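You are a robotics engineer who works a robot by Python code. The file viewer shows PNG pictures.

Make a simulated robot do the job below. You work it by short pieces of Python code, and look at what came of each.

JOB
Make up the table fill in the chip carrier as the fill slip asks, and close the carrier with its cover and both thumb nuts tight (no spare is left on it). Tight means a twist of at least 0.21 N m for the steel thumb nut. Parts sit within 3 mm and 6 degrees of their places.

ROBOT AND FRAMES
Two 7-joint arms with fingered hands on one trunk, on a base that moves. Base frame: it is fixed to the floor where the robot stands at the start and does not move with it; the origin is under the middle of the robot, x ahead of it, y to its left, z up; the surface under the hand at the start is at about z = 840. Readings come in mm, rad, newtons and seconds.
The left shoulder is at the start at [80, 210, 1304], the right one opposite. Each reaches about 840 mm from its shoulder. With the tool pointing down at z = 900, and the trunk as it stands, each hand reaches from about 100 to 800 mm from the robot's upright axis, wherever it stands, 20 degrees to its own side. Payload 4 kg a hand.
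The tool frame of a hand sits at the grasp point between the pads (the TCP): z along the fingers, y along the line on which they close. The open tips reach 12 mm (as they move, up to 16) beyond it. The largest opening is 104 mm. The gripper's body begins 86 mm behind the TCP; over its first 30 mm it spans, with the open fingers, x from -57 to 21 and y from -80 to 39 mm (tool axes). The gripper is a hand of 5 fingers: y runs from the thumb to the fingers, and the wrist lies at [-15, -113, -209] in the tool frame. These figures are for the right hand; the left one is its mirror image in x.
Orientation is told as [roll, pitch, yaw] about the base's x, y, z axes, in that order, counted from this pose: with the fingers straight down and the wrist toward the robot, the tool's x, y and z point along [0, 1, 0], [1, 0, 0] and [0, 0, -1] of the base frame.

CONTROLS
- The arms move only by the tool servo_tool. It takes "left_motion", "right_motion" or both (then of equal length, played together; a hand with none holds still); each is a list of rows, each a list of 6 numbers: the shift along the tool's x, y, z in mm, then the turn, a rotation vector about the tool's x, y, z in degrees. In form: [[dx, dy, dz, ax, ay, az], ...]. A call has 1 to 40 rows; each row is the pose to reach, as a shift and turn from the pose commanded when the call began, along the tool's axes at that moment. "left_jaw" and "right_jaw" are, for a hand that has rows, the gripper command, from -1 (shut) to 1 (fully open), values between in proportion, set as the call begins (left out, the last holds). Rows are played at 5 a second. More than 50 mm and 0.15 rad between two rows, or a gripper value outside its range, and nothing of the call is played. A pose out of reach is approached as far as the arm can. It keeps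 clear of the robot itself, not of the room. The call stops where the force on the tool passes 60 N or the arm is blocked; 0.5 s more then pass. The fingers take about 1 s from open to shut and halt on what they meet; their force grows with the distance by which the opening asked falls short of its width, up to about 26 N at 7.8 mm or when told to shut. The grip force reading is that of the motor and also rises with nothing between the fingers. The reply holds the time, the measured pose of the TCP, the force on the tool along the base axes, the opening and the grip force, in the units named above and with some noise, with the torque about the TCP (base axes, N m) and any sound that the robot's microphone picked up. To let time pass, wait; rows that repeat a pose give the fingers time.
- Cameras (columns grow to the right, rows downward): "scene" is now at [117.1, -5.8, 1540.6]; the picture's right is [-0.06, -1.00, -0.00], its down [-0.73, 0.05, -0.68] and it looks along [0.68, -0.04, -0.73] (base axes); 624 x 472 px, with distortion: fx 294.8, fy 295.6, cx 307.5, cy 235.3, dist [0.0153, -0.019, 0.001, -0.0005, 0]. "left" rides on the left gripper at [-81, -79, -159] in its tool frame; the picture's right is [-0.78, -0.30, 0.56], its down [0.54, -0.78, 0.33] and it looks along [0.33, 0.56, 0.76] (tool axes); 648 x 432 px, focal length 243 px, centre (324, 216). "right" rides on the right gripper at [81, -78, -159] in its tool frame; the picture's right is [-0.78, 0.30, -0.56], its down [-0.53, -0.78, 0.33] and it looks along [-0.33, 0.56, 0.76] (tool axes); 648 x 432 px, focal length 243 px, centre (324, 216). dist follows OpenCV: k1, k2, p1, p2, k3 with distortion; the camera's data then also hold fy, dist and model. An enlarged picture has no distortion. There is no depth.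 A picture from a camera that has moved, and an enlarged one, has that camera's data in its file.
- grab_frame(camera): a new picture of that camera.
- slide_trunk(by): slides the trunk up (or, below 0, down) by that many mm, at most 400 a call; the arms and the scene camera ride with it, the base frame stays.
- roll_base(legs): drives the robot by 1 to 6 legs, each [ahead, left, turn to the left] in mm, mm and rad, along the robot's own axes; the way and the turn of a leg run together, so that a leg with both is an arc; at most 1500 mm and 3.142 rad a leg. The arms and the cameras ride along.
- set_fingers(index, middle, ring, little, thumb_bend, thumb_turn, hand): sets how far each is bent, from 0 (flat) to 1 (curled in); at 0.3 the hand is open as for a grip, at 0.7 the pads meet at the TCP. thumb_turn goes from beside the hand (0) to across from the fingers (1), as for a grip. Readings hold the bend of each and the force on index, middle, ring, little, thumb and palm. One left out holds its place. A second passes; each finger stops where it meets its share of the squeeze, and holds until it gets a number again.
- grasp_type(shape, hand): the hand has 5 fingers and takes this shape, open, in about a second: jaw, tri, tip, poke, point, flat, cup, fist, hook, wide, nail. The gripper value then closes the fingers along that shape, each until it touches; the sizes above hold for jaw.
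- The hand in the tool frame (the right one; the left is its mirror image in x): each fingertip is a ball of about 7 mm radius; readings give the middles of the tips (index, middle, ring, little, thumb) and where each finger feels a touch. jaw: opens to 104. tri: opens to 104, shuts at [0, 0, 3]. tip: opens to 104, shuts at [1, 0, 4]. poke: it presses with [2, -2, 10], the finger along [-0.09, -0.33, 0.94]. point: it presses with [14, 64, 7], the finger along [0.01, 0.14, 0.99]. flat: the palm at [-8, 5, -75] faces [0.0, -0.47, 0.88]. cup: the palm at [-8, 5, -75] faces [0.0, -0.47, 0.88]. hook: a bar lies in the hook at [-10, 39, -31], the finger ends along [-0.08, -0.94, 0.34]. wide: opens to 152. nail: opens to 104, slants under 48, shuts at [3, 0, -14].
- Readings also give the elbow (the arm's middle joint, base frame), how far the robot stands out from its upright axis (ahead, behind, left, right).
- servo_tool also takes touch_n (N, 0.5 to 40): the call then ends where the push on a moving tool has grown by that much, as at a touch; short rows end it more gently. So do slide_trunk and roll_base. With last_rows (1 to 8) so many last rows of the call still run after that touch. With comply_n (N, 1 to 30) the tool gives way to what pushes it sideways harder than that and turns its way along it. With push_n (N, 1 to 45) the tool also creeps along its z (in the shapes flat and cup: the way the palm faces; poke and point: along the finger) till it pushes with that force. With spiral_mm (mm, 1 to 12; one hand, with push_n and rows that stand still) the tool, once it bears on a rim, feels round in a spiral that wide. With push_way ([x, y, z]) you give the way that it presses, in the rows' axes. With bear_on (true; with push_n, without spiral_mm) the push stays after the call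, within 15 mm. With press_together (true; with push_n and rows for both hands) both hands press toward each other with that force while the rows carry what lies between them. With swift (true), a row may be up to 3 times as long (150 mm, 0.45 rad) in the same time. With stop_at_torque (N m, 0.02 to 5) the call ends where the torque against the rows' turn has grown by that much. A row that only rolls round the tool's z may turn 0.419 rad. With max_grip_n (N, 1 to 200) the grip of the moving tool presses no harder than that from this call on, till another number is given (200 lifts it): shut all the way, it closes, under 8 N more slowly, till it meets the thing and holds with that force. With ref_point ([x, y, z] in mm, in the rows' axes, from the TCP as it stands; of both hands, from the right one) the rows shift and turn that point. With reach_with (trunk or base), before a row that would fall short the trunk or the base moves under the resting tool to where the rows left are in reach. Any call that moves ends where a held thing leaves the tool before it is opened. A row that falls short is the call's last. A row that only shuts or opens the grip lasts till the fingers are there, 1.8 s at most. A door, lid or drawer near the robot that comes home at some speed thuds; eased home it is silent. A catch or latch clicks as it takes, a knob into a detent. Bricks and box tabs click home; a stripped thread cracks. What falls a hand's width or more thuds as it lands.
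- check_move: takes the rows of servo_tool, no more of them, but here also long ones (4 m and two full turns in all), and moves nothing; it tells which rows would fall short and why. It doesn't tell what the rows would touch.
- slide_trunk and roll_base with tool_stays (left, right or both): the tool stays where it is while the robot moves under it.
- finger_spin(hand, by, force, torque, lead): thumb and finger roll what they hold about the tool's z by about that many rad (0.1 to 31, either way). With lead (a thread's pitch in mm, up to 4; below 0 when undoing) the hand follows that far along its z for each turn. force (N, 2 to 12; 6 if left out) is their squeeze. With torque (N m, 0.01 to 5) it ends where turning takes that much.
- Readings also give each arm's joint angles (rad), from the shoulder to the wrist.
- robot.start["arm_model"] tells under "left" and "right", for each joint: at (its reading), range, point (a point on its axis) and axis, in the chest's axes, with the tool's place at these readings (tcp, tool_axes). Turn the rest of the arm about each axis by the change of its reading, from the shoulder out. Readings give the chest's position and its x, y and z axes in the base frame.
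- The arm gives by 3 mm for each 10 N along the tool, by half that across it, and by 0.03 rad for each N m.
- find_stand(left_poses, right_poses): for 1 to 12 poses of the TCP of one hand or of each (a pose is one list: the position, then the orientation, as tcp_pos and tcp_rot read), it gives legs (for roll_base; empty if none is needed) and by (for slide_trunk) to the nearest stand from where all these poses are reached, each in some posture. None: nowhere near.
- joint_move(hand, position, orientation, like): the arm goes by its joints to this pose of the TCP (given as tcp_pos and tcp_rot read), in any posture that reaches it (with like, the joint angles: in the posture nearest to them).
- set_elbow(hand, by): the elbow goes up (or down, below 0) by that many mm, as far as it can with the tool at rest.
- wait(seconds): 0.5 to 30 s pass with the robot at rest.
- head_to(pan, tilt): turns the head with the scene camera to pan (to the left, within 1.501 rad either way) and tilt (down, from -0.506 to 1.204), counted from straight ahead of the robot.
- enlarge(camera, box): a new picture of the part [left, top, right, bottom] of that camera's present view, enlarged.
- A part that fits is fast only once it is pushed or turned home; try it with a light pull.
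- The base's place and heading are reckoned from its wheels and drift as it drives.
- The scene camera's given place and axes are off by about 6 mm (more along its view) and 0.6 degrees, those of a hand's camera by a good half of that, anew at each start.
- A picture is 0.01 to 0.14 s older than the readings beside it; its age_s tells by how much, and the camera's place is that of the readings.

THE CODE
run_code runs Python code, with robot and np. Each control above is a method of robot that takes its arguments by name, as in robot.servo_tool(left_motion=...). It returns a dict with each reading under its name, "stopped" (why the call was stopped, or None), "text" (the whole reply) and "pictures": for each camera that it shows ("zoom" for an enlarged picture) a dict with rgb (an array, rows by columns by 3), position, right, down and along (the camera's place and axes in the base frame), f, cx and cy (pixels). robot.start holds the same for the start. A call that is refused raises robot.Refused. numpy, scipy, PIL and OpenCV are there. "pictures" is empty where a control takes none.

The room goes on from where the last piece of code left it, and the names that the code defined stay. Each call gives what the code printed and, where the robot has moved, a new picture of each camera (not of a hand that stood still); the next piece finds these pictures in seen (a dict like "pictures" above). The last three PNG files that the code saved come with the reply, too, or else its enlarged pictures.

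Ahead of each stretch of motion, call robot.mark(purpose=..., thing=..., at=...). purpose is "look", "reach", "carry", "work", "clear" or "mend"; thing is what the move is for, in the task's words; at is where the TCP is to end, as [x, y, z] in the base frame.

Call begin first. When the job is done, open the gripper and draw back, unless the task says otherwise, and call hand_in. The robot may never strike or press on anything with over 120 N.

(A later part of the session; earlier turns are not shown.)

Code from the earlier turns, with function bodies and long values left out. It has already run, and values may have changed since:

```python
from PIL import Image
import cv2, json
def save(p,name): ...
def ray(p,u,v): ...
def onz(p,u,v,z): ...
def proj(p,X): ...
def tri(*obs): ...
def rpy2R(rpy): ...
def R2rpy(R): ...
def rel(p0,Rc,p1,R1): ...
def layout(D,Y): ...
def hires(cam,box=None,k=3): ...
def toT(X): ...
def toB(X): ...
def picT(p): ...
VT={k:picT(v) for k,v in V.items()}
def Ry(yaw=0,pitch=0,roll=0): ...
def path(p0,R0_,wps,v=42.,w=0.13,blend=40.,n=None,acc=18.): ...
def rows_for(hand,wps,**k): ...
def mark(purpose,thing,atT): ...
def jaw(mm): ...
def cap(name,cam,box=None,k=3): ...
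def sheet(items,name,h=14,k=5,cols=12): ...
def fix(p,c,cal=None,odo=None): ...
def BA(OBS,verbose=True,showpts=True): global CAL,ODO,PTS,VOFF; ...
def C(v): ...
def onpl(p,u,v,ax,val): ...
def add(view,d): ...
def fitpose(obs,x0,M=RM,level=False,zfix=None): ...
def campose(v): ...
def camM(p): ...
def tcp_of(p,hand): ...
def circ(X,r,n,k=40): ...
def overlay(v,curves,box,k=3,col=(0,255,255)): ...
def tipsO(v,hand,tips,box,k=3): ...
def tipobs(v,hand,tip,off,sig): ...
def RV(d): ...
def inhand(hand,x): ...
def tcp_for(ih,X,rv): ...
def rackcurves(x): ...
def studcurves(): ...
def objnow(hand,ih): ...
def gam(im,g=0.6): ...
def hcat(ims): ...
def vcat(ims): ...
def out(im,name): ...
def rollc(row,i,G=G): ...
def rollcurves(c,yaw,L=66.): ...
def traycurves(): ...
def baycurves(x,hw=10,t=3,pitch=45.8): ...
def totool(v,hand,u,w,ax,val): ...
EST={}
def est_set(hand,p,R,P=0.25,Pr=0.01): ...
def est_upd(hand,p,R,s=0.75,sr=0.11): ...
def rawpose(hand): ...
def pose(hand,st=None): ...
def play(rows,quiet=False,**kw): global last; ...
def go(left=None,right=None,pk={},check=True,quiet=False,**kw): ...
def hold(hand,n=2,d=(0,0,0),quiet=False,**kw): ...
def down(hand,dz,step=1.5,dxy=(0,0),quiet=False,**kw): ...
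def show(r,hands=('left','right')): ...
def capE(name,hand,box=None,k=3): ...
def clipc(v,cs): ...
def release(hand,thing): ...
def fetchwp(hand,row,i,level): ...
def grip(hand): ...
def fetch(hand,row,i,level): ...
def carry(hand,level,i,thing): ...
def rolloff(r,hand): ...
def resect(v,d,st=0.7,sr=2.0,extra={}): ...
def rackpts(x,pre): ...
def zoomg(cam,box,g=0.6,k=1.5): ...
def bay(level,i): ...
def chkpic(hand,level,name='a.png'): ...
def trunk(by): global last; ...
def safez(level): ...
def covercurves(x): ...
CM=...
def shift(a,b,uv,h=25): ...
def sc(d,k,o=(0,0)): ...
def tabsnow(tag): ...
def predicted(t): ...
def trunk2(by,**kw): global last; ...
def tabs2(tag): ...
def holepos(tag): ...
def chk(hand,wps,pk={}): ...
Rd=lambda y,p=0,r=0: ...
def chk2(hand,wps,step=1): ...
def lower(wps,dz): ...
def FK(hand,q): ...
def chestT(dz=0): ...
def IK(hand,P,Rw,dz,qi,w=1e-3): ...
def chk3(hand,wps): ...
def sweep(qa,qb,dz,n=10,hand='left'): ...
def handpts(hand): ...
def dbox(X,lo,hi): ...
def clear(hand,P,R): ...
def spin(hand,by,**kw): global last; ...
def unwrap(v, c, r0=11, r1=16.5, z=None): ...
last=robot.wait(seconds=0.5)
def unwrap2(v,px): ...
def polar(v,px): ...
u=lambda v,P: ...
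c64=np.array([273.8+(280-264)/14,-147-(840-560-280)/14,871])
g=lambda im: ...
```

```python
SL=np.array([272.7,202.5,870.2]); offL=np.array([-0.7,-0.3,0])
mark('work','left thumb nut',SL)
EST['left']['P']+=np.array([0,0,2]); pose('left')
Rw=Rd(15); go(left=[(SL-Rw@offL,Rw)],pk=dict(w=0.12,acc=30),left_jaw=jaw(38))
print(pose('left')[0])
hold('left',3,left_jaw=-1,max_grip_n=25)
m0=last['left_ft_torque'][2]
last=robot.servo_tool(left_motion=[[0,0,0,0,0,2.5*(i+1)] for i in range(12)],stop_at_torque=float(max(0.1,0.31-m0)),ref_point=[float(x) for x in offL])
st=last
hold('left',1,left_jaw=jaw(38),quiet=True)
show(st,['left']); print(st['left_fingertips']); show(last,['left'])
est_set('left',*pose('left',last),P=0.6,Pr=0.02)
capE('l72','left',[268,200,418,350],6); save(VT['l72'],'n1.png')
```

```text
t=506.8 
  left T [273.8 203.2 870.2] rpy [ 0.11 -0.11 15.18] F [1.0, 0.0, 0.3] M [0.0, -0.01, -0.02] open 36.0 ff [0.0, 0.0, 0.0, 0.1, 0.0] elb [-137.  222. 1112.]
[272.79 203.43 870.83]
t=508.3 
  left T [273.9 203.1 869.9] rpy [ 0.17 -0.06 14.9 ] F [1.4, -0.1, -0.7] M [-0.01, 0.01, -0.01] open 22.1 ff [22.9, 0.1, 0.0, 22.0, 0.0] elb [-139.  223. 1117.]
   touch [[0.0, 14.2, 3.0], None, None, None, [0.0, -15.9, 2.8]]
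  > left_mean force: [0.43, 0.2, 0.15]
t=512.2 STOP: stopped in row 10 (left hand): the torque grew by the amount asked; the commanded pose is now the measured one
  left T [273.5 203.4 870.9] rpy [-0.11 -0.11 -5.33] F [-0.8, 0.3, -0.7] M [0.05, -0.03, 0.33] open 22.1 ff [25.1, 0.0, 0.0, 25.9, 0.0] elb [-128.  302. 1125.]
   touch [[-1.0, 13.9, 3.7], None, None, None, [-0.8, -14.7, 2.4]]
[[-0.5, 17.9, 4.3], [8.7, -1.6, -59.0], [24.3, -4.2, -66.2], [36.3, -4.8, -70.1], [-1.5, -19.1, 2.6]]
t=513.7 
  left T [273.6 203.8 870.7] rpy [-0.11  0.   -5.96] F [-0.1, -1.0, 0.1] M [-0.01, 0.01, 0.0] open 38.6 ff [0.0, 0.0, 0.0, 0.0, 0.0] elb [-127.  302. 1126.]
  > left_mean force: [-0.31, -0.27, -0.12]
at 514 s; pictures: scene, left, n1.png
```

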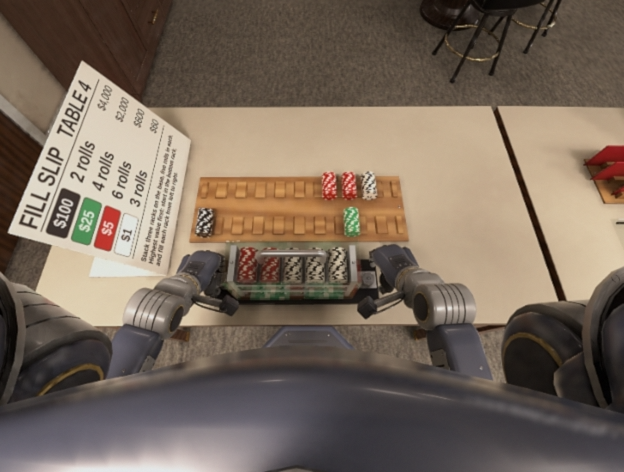

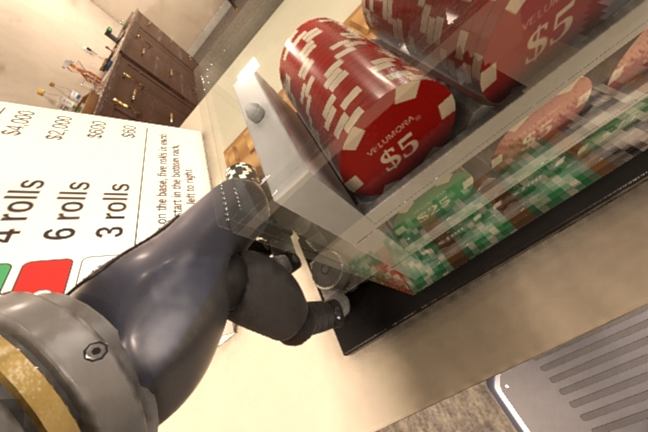

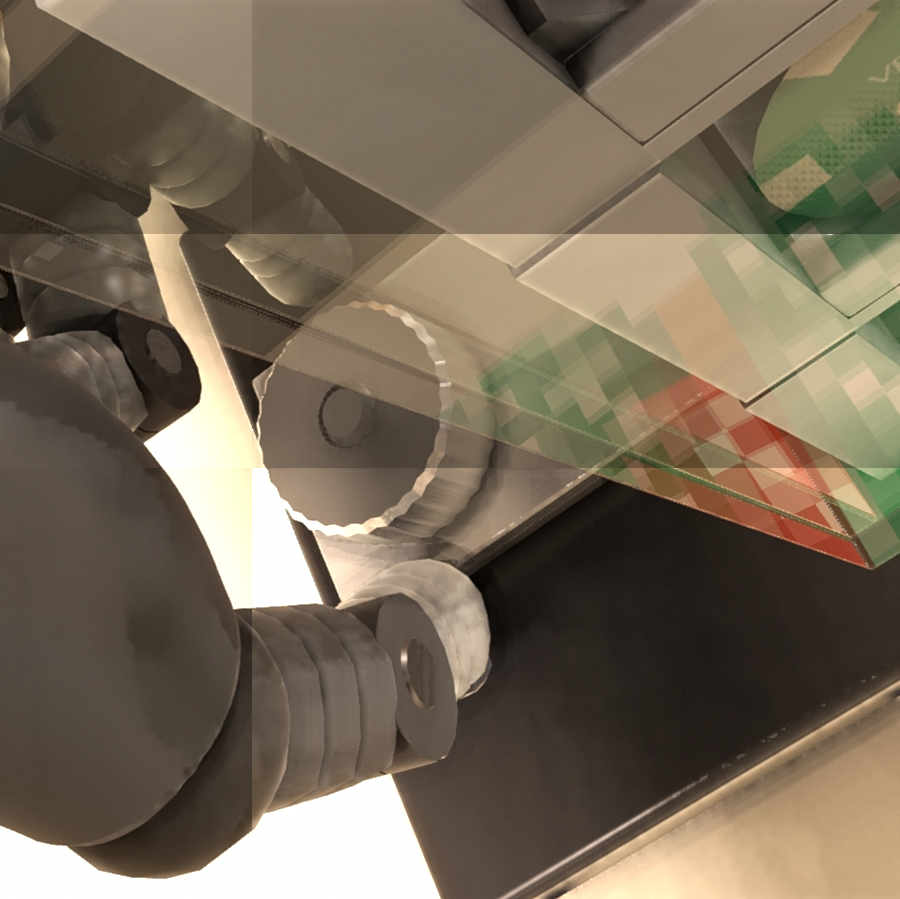

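```python
capE('l73','left',[306,254,346,284],6); capE('r73','right',[271,239,311,269],6)
print(VT['l73']['rgb'].shape,VT['r73']['rgb'].shape)
def crop(v,c,h=60):
    u_=proj(C(v),np.array([c]))[0].round().astype(int); im=VT[v]['rgb'][u_[1]-h:u_[1]+h,u_[0]-h:u_[0]+h]
    return cv2.resize(np.clip((im.astype(float)-im.mean())*3+128,0,255).astype(np.uint8),None,fx=600/(2*h),fy=600/(2*h),interpolation=cv2.INTER_CUBIC),u_-h
cl=onz(C('l72'),346,416,870.2); cr=onz(C('r67'),370,234,870.2)
def flat(v,c):
    k=50; xs=np.arange(-6,6,1/k); X,Y=np.meshgrid(-xs,-xs,indexing='ij')
    uv=proj(C(v),np.c_[c[0]+X.ravel(),c[1]+Y.ravel(),np.full(X.size,c[2])]).astype(np.float32).reshape(len(xs),len(xs),2)
    im=cv2.remap(VT[v]['rgb'],uv[...,0],uv[...,1],cv2.INTER_CUBIC); im=np.clip((im.astype(float)-im.mean())*3+128,0,255).astype(np.uint8)
    cv2.circle(im,(300,300),int(4.25*k),(0,255,255),1); d=(c-C(v)['position']); print(v,'shift per mm of height (x,y)',(d[:2]/-d[2]).round(2)); return im
c64b=onz(C('r64'),*u('r64',c64),870.2)
Image.fromarray(hcat([flat('l72',cl),flat('r67',cr),flat('r64',c64b)])).save('n1.png')
```

```text
(431, 648, 3) (432, 648, 3)
l72 shift per mm of height (x,y) [0.52 0.48]
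r67 shift per mm of height (x,y) [ 0.51 -0.24]
r64 shift per mm of height (x,y) [ 0.61 -0.34]
at 514 s; pictures: n1.png
```

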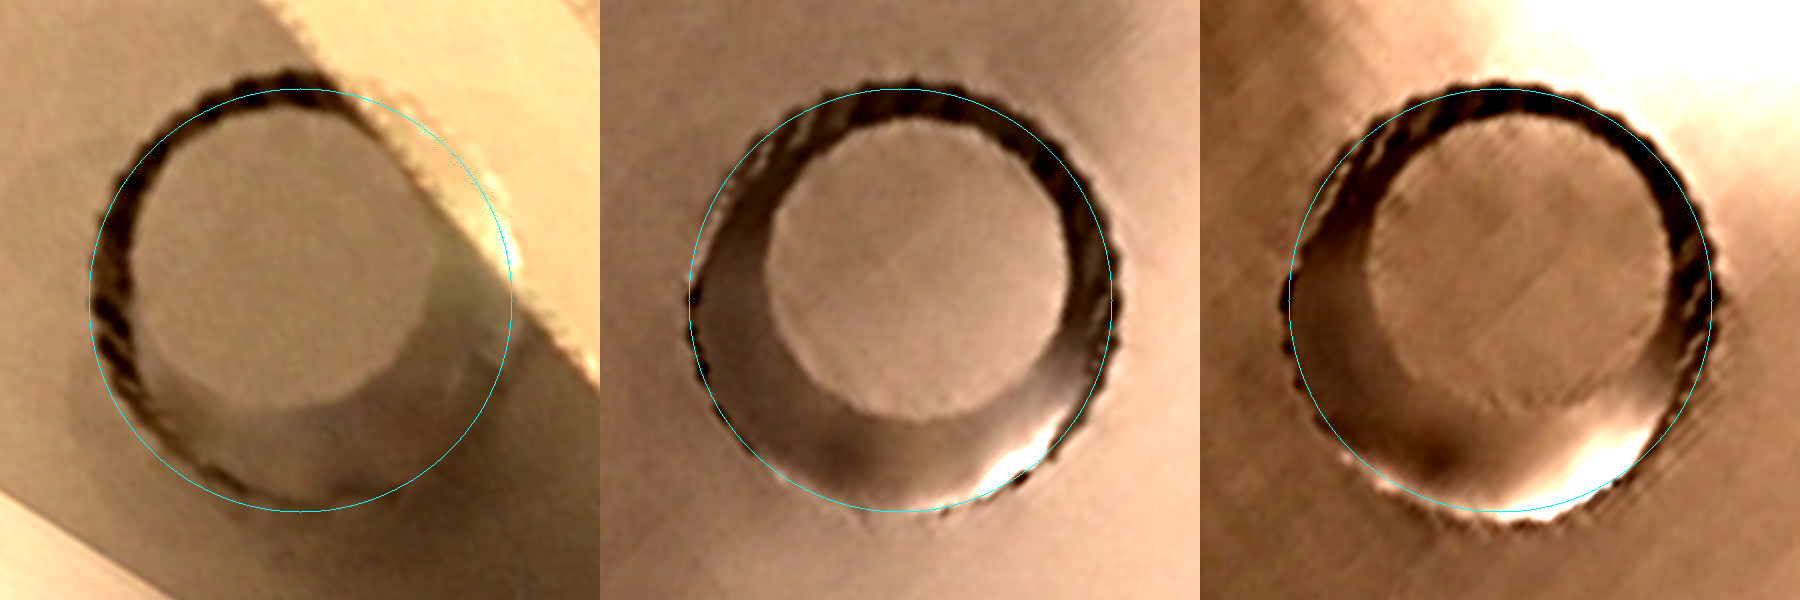

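```python
wl=[([274,208,900],Rd(-5),20),([295,280,985],Rd(-5))]; wr=[([278,-178,915],Rd(11),20),([298,-245,985],Rd(5))]
print(min(clear('left',P,R) for P,R in path(*pose('left'),wl)),min(clear('left',P,R)[1] for P,R in path(*pose('left'),wl)),min(clear('right',P,R) for P,R in path(*pose('right'),wr)))
mark('clear','chip carrier',[295,280,985])
go(left=wl,right=wr,pk=dict(v=32,acc=11),left_jaw=1,right_jaw=1,max_grip_n=200)
cap('s75','scene',[185,160,425,320],5); save(VT['s75'],'n1.png')
capE('l75','left',[330,120,648,400],3); save(VT['l75'],'n2.png')
capE('r75','right',[0,120,320,400],3); save(VT['r75'],'n3.png')
```

```text
(15.3, 118.7) 104.9 (27.1, 482.3)
t=515.9 
  left T [296.1 280.9 986.5] rpy [-0.11  0.11 -5.39] F [-0.3, 0.2, 0.6] M [-0.01, -0.02, -0.02] open 92.5 ff [0.0, 0.1, 0.1, 0.1, 0.0] elb [-109.  343. 1128.]
  right T [ 297.9 -245.5  985.2] rpy [ 0.17 -0.23  4.7 ] F [0.2, 0.0, 0.6] M [0.01, -0.03, 0.02] open 92.2 ff [0.0, 0.0, 0.0, 0.0, 0.0] elb [ -80. -211. 1068.]
at 520 s; pictures: scene, right, left, n1.png, n2.png, n3.png
```

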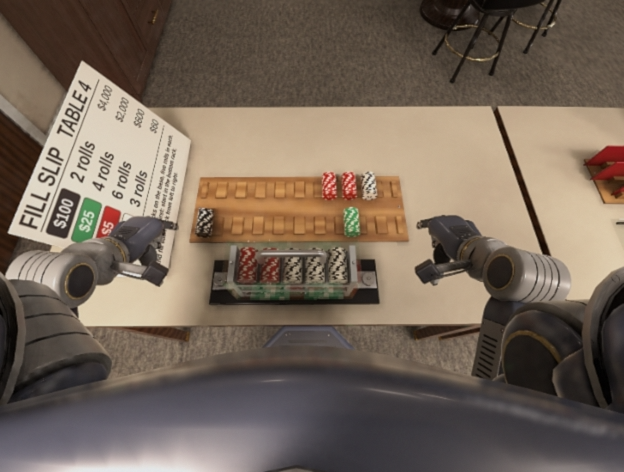

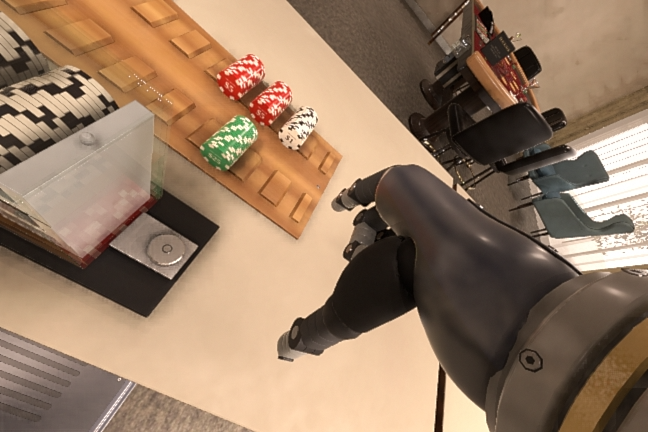

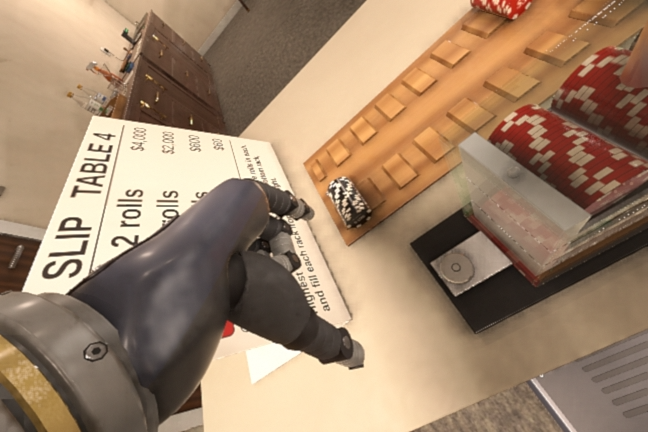

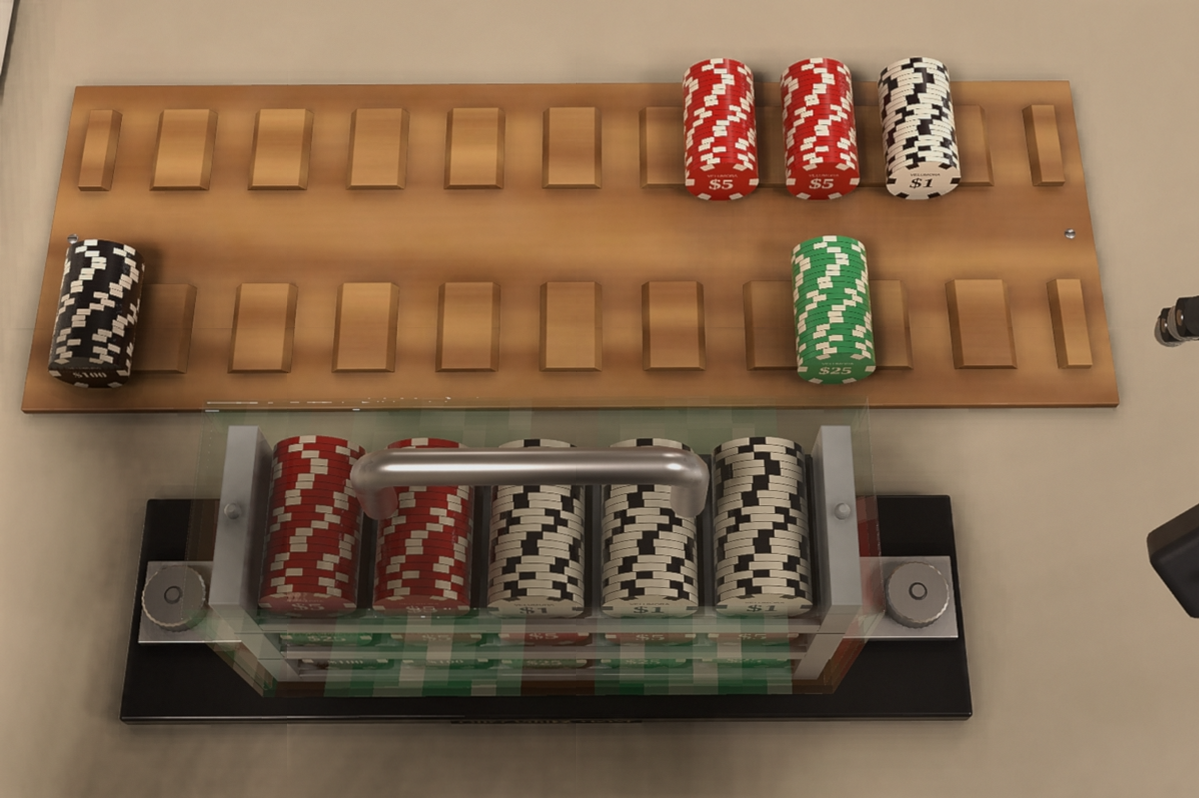

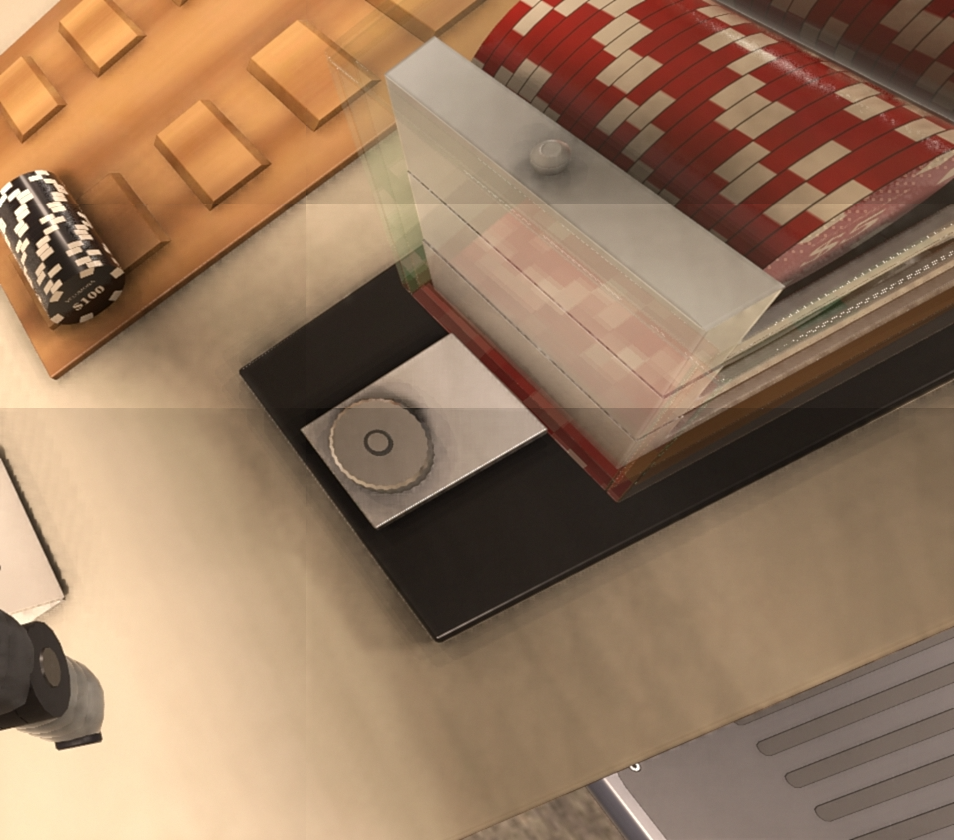

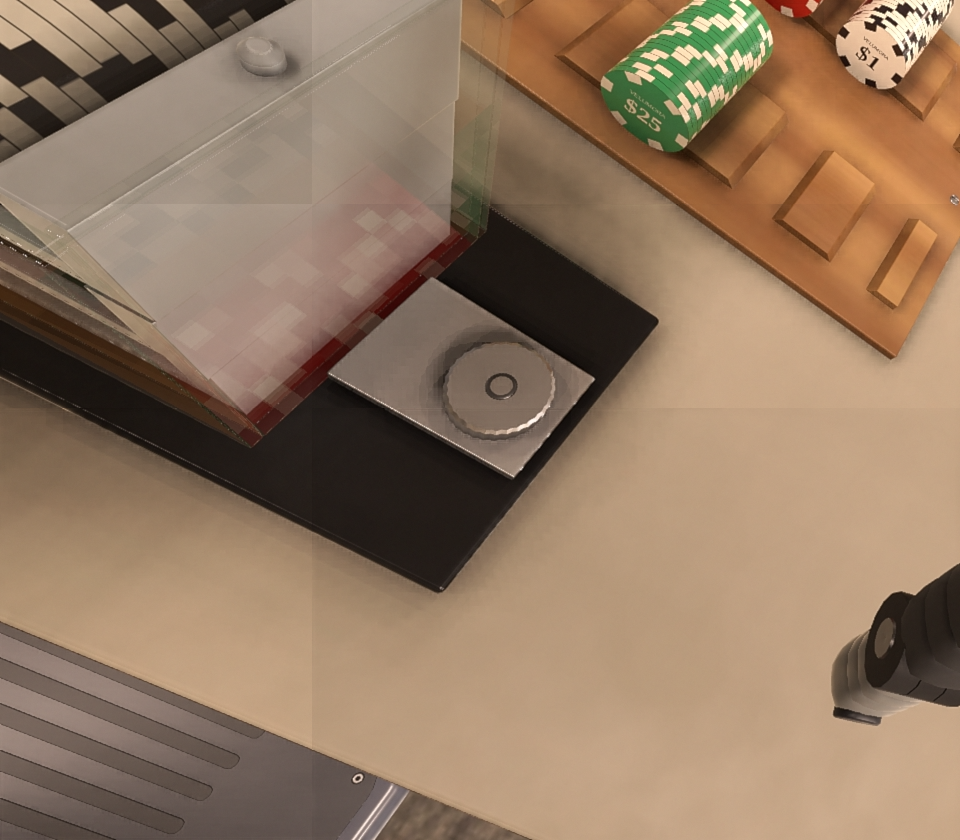

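```python
resect('s75',{'bFL':(147,499),'bFR':(949,495),'bNR':(972,713),'bNL':(120,718),'trNL':(22,409),'trNR':(1119,404)})
resect('l75',{'bFL':(241,370),'bNL':(438,637),'trNL':(54,376)}); resect('r75',{'bFR':(658,320),'bNR':(441,589),'trNR':(893,356)})
obs={'s75':{'LFO':(148,562),'LNO':(139,641),'RFO':(951,556),'RNO':(958,637)},'l75':{'LFO':(302,430),'LNO':(376,526),'LFI':(450,334),'LNI':(547,431)},'r75':{'RFO':(594,379),'RNO':(514,476),'RFI':(432,277),'RNI':(329,374)}}
xc=fitpose(obs,[273,28,852,0,0,0],M=CM)
print('nuts',tri((C('l75'),378,442),(C('s75'),173,594)),tri((C('r75'),501,386),(C('s75'),917,590)))
def top(v,c,k=20):
    xs=np.arange(-14,14,1/k); X,Y=np.meshgrid(-xs,-xs,indexing='ij')
    uv=proj(C(v),np.c_[c[0]+X.ravel(),c[1]+Y.ravel(),np.full(X.size,c[2])]).astype(np.float32).reshape(len(xs),len(xs),2)
    im=cv2.remap(VT[v]['rgb'].astype(np.float32).mean(2),uv[...,0],uv[...,1],cv2.INTER_CUBIC)
    hp=cv2.GaussianBlur(im,(0,0),2)-cv2.GaussianBlur(im,(0,0),14); return hp
c73=onz(C('r73'),*u('r73',cr),870.2)
T_=[top('r64',c64b),top('r67',cr),top('r73',c73)]
Image.fromarray(hcat([np.repeat(np.clip(t*30+128,0,255).astype(np.uint8)[...,None],3,2) for t in T_])).save('n1.png')
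```

```text
s75 off [ 0.09  0.17  1.1   0.05 -0.02 -0.88] res [ 1.4  0.8 -0.2 -0.1 -0.4  0.5  1.1  0.4 -0.3 -1.4 -1.3 -0.4]
l75 off [-0.24 -0.19 -1.21  0.58 -0.4   0.31] res [ 0.  -0.3  0.6  0.8 -1.6 -1. ]
r75 off [ 0.06 -0.6   0.01  1.4   0.14  0.37] res [-0.6 -1.   0.3  0.1  0.3  0.4]
   s75 {'LFO': (-0.0, 0.3), 'LNO': (-0.4, 2.5), 'RFO': (0.1, -0.4), 'RNO': (0.9, -0.1)}
   l75 {'LFO': (-1.4, 0.5), 'LNO': (-1.7, 2.5), 'LFI': (0.1, 0.3), 'LNI': (-3.1, -0.9)}
   r75 {'RFO': (2.0, -0.1), 'RNO': (1.1, 2.2), 'RFI': (0.5, 0.8), 'RNI': (-0.3, 0.5)}
pose [274.52  27.39 849.65  -0.52  -1.46   0.4 ] ± [0.22 0.14 0.65 0.2  1.4  0.06]
nuts (array([272.5, 203.3, 870.2]), [0.2, 0.2]) (array([ 274.9, -146.6,  869.6]), [0.2, 0.2])
at 520 s; pictures: n1.png
```

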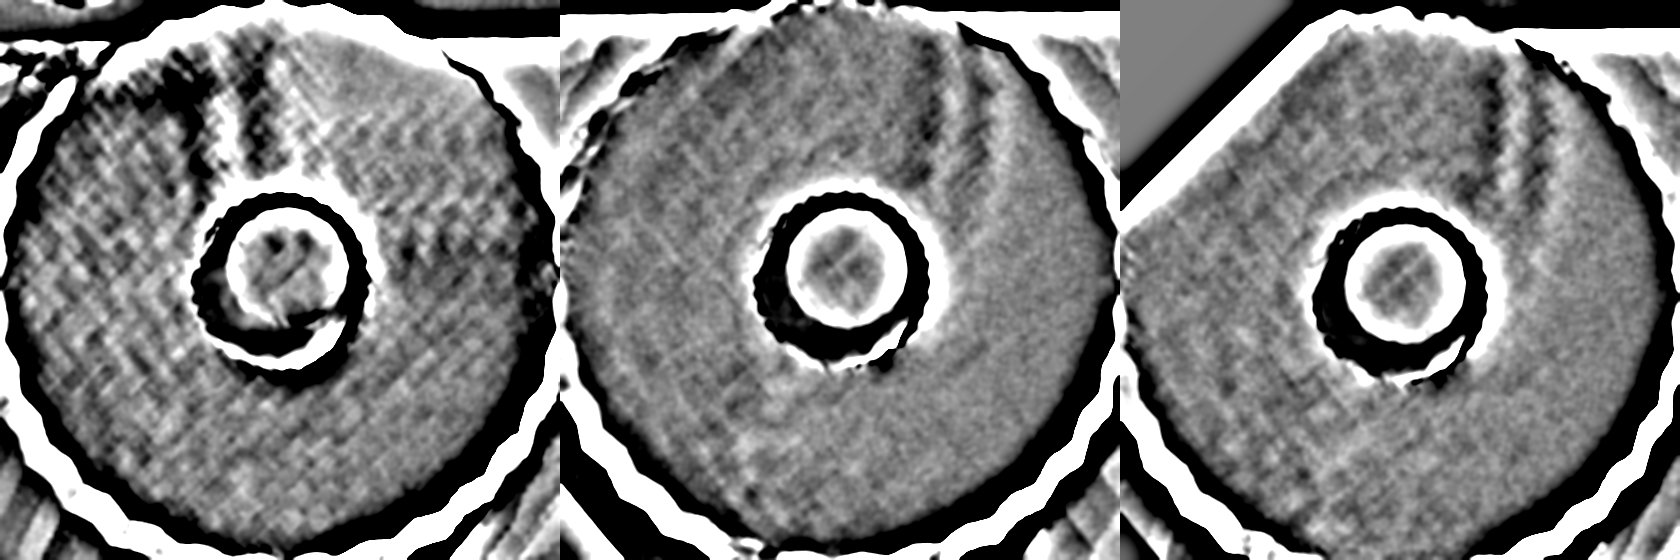

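Request:
hand_in()

```text
Handed in.
```

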